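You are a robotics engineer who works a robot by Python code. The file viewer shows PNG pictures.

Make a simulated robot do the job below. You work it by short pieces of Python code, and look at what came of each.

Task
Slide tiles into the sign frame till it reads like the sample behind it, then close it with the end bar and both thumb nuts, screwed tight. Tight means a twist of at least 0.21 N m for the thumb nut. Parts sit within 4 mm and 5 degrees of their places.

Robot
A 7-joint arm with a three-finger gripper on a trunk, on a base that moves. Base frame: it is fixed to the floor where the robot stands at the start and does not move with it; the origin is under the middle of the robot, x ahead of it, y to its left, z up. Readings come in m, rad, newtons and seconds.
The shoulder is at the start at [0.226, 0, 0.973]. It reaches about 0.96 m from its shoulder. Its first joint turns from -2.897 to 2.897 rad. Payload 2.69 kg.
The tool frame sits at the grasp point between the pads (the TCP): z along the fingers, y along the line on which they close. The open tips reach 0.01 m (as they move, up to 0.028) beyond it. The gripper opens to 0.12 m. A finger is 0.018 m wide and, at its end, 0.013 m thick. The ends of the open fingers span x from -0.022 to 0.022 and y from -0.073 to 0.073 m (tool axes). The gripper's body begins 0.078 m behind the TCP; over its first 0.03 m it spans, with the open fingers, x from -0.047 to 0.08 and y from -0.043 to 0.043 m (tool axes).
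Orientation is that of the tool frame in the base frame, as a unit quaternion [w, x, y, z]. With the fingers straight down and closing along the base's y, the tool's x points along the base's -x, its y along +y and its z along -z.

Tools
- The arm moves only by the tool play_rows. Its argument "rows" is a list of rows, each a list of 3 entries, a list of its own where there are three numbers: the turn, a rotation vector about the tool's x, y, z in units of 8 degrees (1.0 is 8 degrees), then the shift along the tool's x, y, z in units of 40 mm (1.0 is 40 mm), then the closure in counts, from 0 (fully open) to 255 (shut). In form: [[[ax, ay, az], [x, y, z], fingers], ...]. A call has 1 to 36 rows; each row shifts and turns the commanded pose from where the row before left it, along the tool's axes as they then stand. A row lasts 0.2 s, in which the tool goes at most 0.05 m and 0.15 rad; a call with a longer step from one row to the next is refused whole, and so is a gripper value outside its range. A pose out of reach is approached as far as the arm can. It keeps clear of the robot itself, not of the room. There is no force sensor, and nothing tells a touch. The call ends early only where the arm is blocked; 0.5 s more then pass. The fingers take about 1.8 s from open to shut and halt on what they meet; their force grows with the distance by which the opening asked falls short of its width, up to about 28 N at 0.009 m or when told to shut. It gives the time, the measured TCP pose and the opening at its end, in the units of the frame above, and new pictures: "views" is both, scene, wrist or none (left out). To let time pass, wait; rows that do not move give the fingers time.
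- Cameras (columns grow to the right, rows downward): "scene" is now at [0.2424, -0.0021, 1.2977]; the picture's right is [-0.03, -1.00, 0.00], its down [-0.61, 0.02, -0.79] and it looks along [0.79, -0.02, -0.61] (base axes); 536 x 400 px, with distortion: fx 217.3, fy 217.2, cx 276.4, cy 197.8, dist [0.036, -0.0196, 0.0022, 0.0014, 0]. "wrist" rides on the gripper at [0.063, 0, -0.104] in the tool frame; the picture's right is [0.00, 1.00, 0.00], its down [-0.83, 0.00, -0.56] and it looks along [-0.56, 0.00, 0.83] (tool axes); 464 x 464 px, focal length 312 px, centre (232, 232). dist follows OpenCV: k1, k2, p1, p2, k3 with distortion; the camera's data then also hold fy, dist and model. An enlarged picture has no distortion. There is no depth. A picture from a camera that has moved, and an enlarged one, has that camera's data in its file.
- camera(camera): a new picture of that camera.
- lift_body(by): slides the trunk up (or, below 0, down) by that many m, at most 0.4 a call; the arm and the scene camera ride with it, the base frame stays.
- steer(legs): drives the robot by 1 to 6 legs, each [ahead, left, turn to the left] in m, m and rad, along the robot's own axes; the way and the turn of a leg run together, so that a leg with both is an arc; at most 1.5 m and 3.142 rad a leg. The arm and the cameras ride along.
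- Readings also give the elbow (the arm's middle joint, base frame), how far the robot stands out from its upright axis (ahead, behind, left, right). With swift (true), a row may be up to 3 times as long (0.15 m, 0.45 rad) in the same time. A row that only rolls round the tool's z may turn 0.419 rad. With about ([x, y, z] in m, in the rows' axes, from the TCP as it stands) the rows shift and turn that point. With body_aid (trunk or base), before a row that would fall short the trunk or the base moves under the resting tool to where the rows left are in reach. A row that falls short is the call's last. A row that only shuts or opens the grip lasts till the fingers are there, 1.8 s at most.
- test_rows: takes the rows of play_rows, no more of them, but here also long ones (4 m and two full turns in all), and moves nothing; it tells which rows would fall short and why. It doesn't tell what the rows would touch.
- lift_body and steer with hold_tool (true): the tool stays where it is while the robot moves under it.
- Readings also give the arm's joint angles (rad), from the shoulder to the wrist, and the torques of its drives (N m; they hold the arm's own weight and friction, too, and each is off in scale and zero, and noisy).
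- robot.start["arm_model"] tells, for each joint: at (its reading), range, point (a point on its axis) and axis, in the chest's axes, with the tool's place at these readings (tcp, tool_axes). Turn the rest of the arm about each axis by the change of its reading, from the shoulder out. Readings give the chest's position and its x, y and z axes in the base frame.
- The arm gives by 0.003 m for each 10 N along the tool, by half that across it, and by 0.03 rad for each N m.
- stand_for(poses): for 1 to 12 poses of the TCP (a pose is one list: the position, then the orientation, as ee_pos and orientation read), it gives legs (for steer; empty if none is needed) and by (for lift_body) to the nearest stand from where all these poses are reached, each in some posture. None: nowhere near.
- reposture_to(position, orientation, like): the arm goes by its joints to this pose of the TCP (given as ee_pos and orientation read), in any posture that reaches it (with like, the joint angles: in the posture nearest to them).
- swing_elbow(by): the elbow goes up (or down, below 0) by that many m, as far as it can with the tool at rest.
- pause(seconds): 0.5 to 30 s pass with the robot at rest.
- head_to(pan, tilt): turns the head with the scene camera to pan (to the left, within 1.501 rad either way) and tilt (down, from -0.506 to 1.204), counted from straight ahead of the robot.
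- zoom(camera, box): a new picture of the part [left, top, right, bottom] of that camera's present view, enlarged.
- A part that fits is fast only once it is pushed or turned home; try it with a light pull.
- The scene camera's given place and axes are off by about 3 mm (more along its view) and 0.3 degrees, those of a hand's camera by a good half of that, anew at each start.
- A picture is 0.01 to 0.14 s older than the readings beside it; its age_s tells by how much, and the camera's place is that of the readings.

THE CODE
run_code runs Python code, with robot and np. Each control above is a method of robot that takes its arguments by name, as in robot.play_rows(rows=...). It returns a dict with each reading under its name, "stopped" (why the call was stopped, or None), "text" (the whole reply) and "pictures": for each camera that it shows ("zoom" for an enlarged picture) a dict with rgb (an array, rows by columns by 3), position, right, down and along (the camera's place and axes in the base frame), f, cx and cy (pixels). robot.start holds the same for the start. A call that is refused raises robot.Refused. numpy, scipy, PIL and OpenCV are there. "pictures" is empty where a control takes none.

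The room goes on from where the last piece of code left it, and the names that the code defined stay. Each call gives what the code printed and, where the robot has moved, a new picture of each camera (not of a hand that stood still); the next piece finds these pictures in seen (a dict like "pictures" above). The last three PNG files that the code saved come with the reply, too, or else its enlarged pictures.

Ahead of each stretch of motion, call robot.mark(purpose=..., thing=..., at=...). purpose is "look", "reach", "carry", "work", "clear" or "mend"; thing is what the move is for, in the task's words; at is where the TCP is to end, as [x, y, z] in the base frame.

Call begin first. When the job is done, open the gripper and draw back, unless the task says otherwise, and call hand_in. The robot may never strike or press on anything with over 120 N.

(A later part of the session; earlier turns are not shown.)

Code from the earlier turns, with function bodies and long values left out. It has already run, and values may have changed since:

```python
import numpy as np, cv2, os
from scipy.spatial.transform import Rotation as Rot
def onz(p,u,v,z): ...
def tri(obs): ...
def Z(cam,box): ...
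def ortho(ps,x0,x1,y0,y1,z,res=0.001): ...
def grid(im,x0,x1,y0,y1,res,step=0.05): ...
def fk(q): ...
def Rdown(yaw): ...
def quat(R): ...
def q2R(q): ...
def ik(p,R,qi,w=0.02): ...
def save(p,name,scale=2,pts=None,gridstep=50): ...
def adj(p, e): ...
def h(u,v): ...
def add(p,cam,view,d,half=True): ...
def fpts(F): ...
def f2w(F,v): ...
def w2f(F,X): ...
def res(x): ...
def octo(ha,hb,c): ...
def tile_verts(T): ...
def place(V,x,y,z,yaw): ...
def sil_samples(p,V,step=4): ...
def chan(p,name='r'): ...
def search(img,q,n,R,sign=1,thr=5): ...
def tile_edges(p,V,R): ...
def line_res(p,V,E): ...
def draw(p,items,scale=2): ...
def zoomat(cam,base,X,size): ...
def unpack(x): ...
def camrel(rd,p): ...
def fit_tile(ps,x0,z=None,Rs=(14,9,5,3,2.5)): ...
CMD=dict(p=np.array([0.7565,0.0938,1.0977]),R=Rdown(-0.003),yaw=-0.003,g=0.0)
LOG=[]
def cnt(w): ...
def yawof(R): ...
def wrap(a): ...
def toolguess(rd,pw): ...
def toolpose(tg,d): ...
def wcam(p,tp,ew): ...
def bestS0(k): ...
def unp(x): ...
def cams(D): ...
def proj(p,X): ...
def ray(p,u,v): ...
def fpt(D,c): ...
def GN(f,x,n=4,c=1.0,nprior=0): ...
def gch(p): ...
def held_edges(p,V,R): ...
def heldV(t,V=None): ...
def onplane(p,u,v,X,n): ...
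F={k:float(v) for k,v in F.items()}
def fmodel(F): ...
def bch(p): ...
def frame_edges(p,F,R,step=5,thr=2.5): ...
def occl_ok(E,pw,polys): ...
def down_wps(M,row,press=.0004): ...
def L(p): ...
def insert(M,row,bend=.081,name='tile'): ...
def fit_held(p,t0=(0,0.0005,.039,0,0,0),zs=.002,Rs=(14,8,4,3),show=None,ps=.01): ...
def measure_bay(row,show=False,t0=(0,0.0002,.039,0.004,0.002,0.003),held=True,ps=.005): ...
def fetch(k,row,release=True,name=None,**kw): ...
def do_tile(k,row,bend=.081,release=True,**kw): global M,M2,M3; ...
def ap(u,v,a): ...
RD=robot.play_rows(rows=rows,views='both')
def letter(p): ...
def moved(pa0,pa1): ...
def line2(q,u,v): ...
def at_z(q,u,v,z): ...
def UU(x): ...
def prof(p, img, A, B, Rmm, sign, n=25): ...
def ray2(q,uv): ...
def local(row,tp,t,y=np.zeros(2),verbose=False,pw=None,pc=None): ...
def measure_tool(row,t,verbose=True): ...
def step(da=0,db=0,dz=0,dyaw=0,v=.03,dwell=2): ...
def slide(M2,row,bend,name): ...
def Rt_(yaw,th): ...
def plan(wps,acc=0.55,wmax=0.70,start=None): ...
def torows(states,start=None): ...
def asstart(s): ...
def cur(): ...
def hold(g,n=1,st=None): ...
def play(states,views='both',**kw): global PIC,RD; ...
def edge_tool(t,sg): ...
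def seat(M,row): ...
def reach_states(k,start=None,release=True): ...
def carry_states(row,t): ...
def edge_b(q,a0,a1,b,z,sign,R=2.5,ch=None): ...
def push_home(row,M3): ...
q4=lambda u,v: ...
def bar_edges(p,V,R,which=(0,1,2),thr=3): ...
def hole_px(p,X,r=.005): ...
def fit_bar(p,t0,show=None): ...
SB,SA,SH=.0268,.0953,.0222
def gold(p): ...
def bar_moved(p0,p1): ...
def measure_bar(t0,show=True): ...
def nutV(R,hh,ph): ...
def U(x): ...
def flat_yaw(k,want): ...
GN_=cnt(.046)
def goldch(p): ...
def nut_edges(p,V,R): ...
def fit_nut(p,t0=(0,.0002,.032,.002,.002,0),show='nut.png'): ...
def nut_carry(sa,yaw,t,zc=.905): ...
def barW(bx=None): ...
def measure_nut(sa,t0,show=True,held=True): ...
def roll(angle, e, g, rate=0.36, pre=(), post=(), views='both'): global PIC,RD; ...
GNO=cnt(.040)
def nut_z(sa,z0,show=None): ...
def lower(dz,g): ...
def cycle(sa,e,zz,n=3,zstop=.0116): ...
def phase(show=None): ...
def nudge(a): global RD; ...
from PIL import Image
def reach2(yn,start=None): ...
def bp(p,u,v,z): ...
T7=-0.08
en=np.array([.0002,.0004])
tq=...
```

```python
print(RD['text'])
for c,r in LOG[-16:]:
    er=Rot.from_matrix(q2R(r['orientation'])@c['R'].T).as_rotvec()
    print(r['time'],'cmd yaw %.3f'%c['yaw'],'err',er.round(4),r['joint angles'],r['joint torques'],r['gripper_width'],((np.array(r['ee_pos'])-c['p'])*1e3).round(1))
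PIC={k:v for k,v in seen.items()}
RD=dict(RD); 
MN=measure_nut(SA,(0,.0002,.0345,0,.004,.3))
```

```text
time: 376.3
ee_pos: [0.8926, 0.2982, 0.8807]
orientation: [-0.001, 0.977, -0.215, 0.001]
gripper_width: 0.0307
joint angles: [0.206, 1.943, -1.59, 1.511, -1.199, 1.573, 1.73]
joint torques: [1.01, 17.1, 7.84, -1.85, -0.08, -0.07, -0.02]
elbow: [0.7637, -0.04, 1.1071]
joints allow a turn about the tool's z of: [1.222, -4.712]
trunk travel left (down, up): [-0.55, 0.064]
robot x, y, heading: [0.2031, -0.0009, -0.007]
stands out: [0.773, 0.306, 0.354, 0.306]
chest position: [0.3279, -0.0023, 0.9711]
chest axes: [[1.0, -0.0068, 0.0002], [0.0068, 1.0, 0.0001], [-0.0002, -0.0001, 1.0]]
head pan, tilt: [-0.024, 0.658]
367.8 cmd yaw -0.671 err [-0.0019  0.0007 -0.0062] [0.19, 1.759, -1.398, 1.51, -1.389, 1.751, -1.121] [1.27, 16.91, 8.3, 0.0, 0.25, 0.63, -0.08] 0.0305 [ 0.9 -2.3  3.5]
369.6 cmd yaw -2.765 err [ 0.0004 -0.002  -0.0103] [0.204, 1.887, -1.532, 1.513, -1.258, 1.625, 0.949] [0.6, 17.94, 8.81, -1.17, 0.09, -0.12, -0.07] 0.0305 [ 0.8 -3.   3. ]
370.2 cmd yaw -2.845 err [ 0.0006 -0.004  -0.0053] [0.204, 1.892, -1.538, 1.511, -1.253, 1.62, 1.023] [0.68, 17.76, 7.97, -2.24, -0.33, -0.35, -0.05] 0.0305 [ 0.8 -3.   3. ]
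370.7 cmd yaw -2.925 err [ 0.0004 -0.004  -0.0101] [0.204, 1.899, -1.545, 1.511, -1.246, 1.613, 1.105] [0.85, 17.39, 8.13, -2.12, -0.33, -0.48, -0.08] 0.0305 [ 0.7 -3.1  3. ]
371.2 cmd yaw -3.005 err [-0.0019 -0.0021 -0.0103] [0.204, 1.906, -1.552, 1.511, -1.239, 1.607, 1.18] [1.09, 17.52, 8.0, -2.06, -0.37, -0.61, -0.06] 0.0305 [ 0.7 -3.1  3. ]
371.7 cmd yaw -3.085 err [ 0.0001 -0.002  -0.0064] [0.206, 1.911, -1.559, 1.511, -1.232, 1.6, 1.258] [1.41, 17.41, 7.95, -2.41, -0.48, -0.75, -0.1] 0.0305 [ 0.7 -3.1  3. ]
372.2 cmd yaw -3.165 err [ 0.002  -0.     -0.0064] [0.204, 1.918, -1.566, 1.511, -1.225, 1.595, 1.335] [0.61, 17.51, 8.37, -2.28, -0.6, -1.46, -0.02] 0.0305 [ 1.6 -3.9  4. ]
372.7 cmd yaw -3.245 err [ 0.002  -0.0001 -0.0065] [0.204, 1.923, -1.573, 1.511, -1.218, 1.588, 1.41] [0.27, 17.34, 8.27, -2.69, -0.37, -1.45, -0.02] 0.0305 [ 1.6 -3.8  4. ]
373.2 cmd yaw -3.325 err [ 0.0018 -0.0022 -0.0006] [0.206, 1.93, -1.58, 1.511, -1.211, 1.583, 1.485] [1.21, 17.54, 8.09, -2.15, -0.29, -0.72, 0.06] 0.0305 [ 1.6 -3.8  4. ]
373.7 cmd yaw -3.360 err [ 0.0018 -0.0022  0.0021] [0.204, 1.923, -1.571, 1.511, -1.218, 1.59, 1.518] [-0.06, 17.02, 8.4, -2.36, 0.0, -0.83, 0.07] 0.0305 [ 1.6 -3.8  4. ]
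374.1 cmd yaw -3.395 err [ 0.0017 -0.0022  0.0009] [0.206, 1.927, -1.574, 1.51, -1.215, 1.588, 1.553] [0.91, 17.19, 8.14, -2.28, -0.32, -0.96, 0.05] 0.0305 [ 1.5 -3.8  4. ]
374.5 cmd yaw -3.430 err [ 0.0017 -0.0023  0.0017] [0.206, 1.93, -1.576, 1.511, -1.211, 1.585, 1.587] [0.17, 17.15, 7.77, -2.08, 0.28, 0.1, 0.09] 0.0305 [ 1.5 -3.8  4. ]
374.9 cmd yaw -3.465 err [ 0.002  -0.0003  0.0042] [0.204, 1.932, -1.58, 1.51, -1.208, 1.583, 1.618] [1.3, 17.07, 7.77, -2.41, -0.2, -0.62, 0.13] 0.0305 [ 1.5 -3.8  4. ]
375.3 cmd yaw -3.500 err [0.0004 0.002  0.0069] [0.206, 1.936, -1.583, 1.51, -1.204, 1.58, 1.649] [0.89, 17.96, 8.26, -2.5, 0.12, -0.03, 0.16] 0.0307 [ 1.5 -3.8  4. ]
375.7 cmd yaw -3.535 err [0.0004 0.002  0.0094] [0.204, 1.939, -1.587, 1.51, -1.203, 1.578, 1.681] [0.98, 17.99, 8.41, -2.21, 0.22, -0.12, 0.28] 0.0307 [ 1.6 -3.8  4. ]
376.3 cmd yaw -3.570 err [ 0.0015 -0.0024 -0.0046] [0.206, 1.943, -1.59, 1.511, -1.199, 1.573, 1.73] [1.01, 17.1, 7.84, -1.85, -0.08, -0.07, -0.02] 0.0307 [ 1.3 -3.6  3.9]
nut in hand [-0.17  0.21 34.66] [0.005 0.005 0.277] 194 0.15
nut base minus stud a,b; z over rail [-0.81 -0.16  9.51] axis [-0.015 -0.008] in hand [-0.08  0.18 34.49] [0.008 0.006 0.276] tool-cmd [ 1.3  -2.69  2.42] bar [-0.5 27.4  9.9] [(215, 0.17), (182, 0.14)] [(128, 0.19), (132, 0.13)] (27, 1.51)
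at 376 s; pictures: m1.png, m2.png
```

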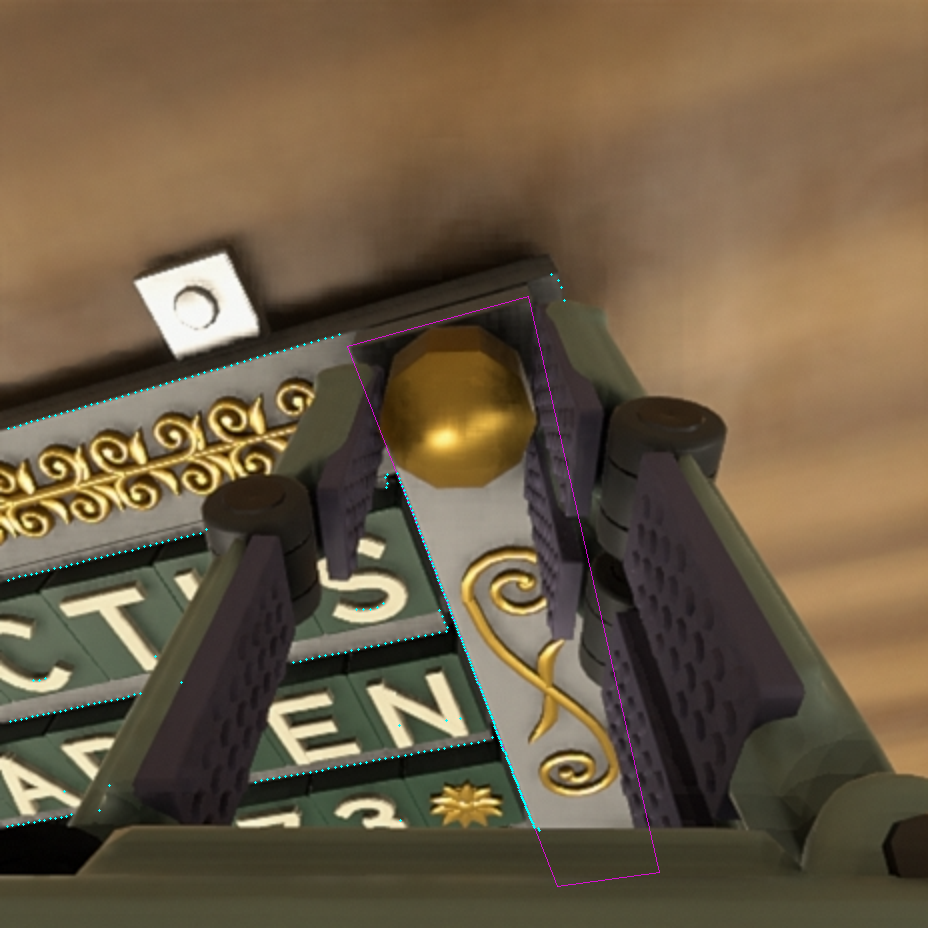

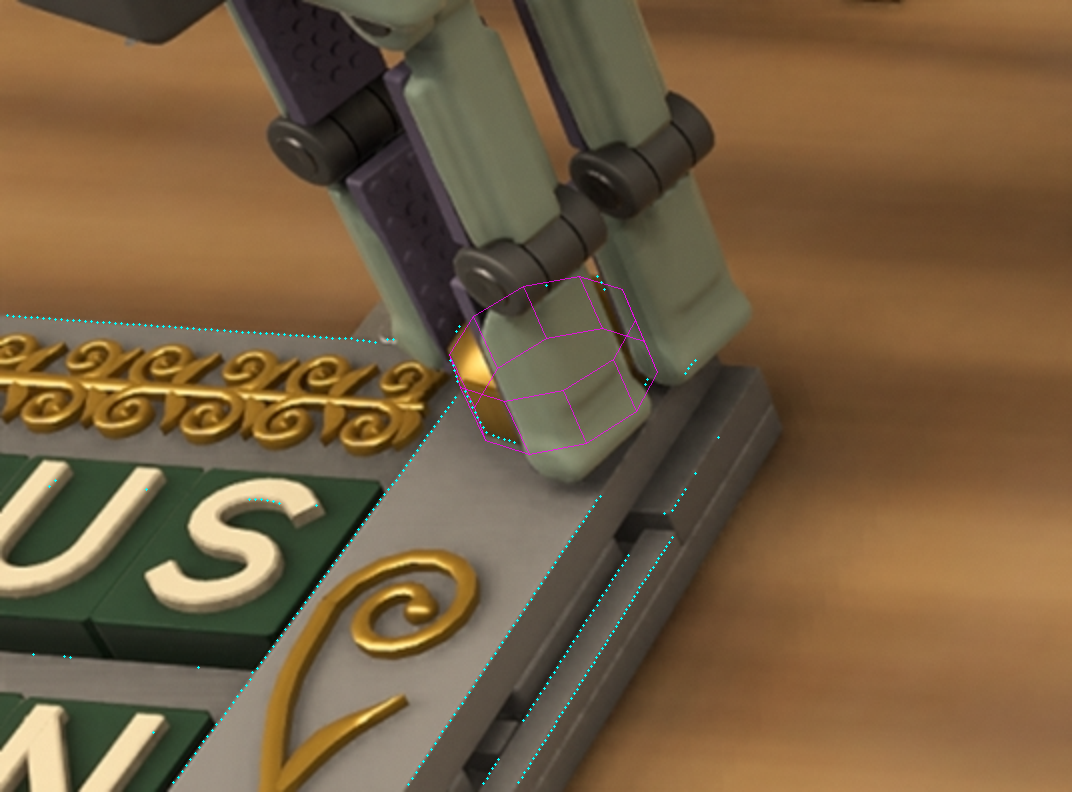

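```python
def nudge2(a):
    nudge(a); er=Rot.from_matrix(q2R(RD['orientation'])@CMD['R'].T).as_rotvec(); print('   yaw err %.4f'%er[2],RD['joint torques'],((np.array(RD['ee_pos'])-CMD['p'])*1e3).round(1)); phase()
nudge2(.02)
```

```text
376.7 step 0.02 j7 1.74 torque 0.19 0.0307
   yaw err 0.0028 [1.26, 17.05, 7.61, -3.2, -0.51, -0.45, 0.11] [ 1.2 -3.4  3.9]
   in hand [ 0.2  0.4 34.6] lag -14.6 deg, nut angle (mod 36) 4.3, torque over baseline 0.19 154
at 377 s; pictures: scene, wrist, 900_zoom.png
```

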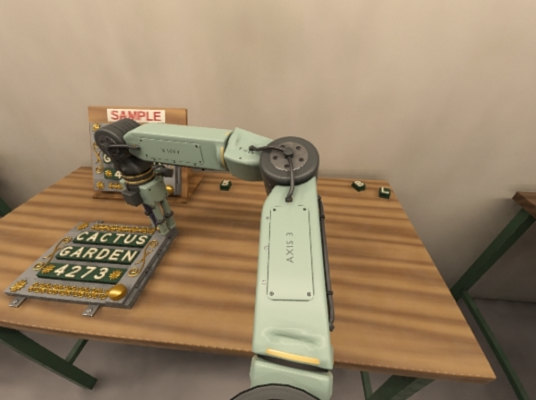

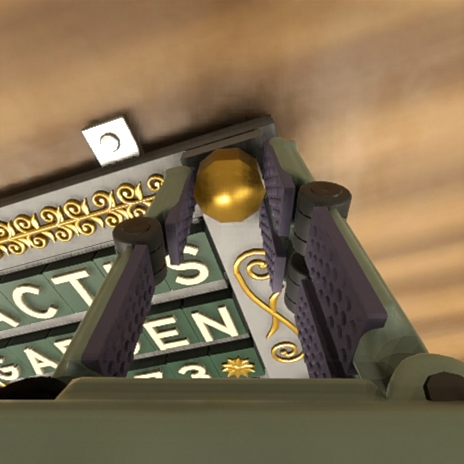

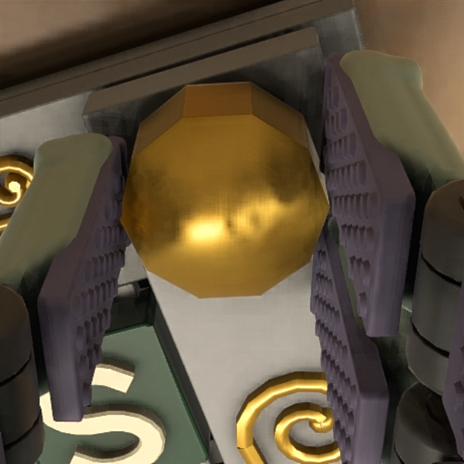

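```python
for i in range(2):
    nudge2(.025)
    if RD['joint torques'][6]-T7>=.29: break
```

```text
377.1 step 0.025 j7 1.765 torque 0.17 0.0307
   yaw err 0.0055 [0.88, 17.4, 7.59, -2.76, -0.39, -0.28, 0.09] [-0.2 -1.4  3.5]
   in hand [ 0.4  0.6 34.6] lag -13.1 deg, nut angle (mod 36) 4.2, torque over baseline 0.17 144
377.5 step 0.025 j7 1.789 torque 0.19 0.031
   yaw err -0.0006 [0.87, 18.27, 8.28, -3.03, -0.39, -0.35, 0.11] [ 0.  -1.4  3.5]
   in hand [ 0.3  0.7 34.5] lag -11.7 deg, nut angle (mod 36) 4.3, torque over baseline 0.19 148
at 377 s; pictures: scene, wrist, 903_zoom.png, 905_zoom.png
```

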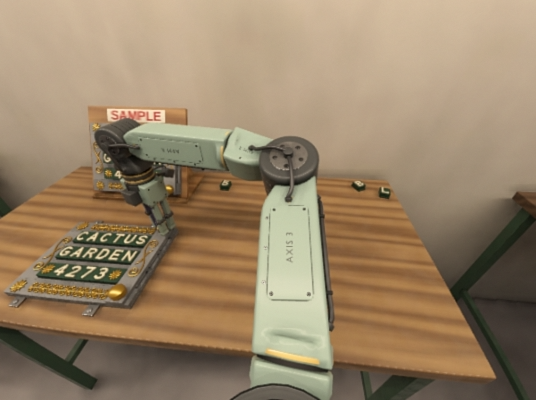

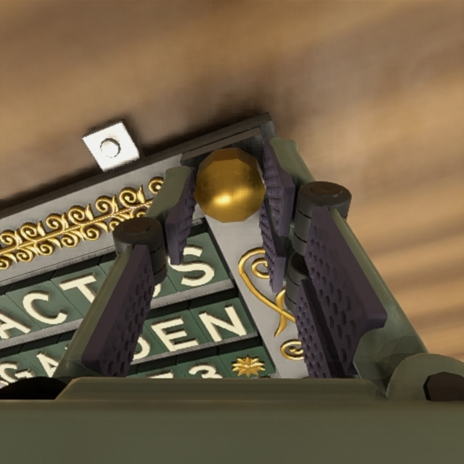

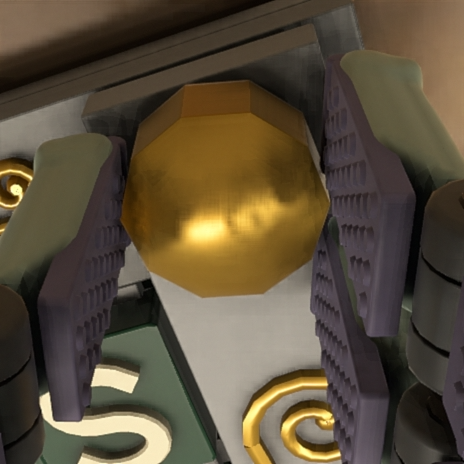

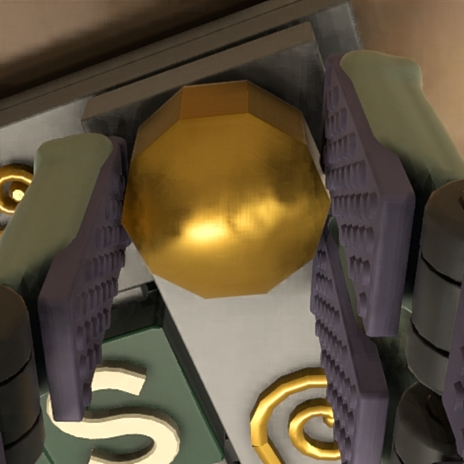

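```python
end=np.array([.84,.22,1.0])
robot.mark(purpose="clear",thing="thumb nut on the far stud",at=L(end))
st=plan([dict(p=np.r_[CMD['p'][:2],.93],g=120,r=.025),dict(p=end,g=0)],start=dict(CMD,g=GN_))
print(robot.test_rows(rows=torows(hold(GN_,1)+st))['text'])
play(hold(GN_,1)+st+hold(0,2,st[-1]))
pz=zoomat('scene',PIC['scene'],f2w(F,[0.05,.12,.05]),230)
Image.fromarray(pz['rgb']).resize((pz['rgb'].shape[1]*2,pz['rgb'].shape[0]*2)).save('z.png')
Image.fromarray(PIC['wrist']['rgb']).resize((928,928)).save('w.png')
```

```text
every row is in reach
t 379.9 cmd [0.84 0.22 1.  ] read-cmd mm [ 1.7 -0.7  1.8] rot [ 0.004 -0.001 -0.007] w 0.1197 stopped None
at 380 s; pictures: scene, wrist, z.png, w.png
```

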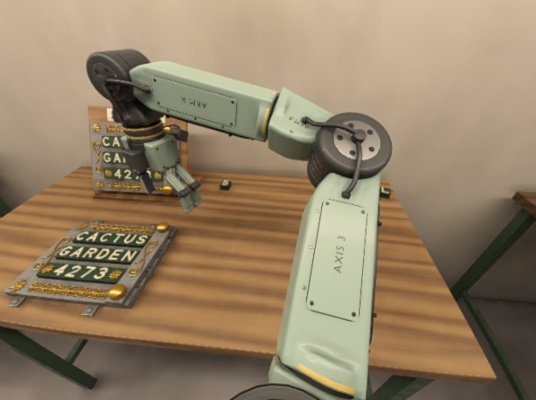

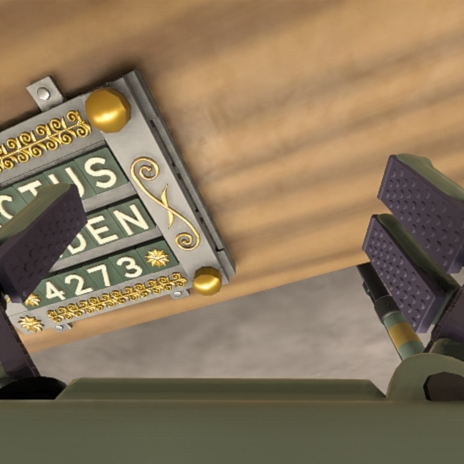

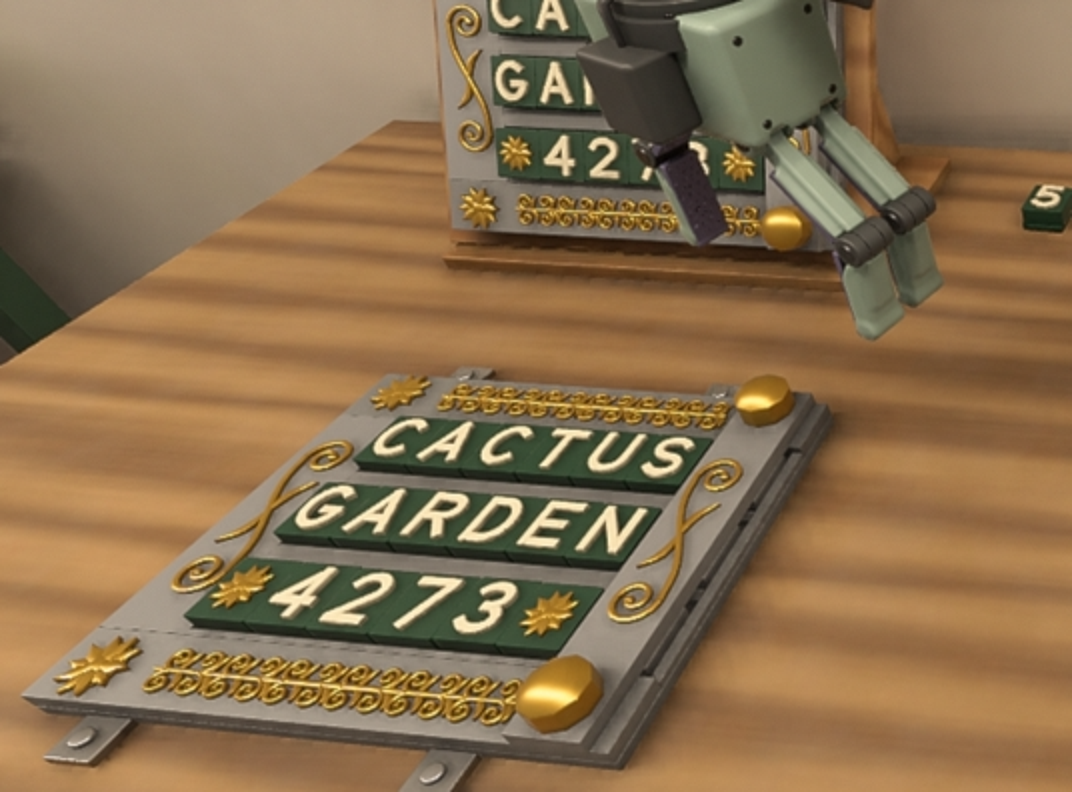

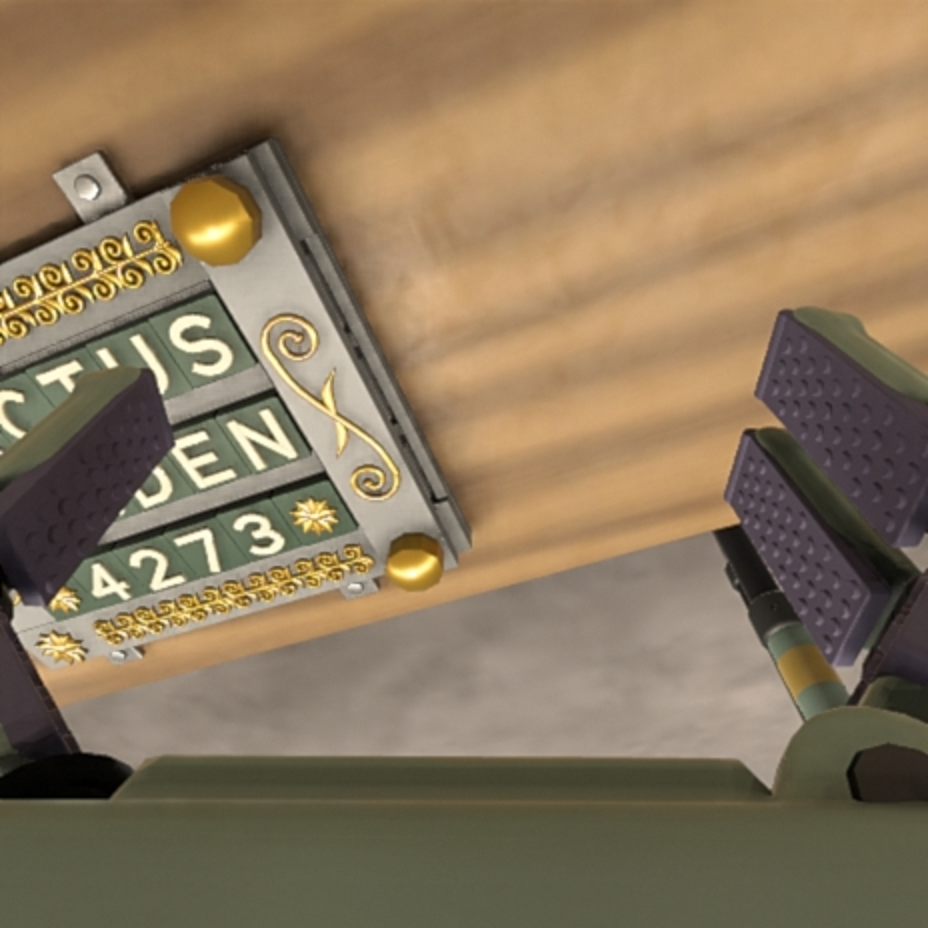

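```python
y0=CMD['yaw']
for sa,yw,nm in ((-SA,-np.radians(10.5),'n1.png'),(SA,-np.radians(4.3),'n2.png')):
    CMD['yaw']=yw
    nut_z(sa,.0102,nm)
CMD['yaw']=y0
pz=Z('scene',[200,120,420,230]); Image.fromarray(pz['rgb']).resize((1072,792)).save('sp.png')
```

```text
nut base z 10.25, phase to the hand 0.035 119 0.47
   nut base z 10.40, phase to the hand 0.026 92 0.33
at 380 s; pictures: n1.png, n2.png, sp.png
```

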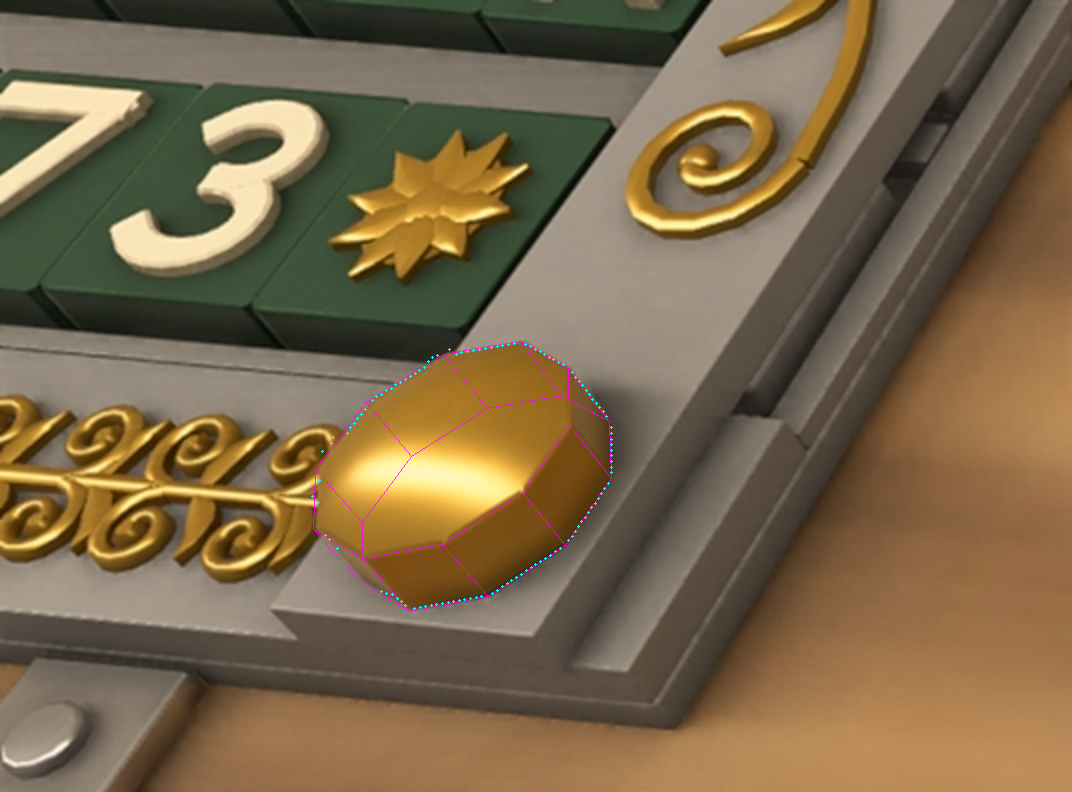

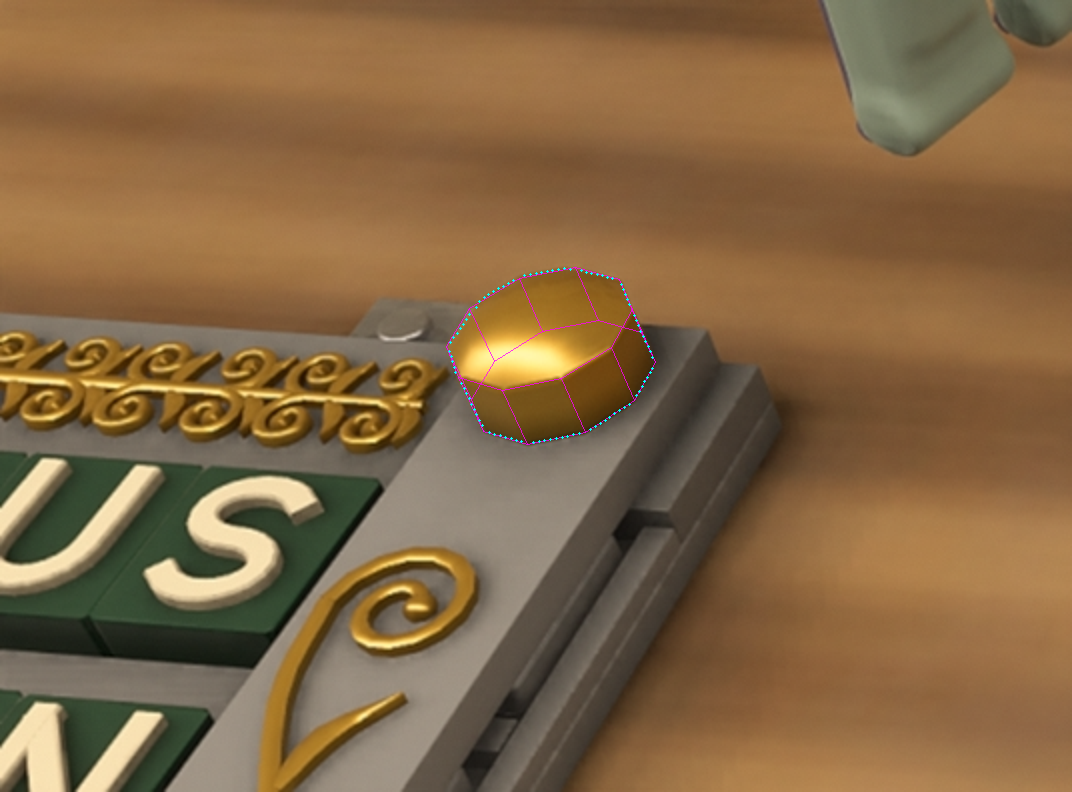

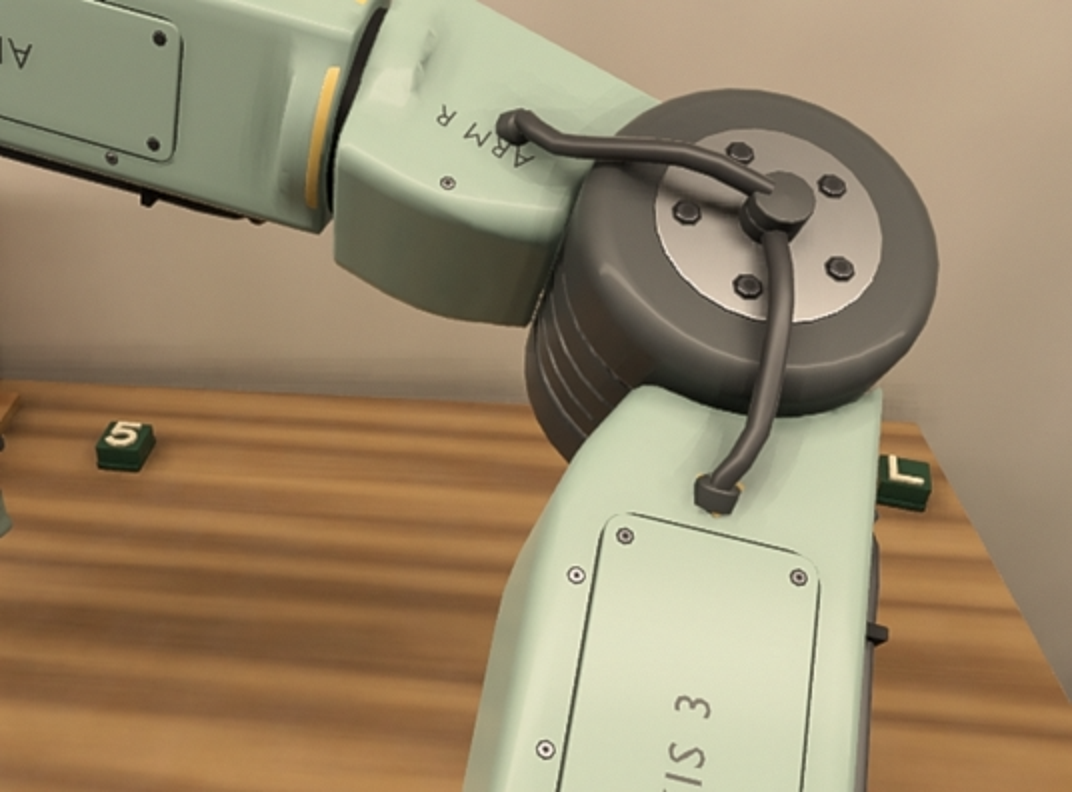

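Request:
hand_in()

```text
Handed in.
```

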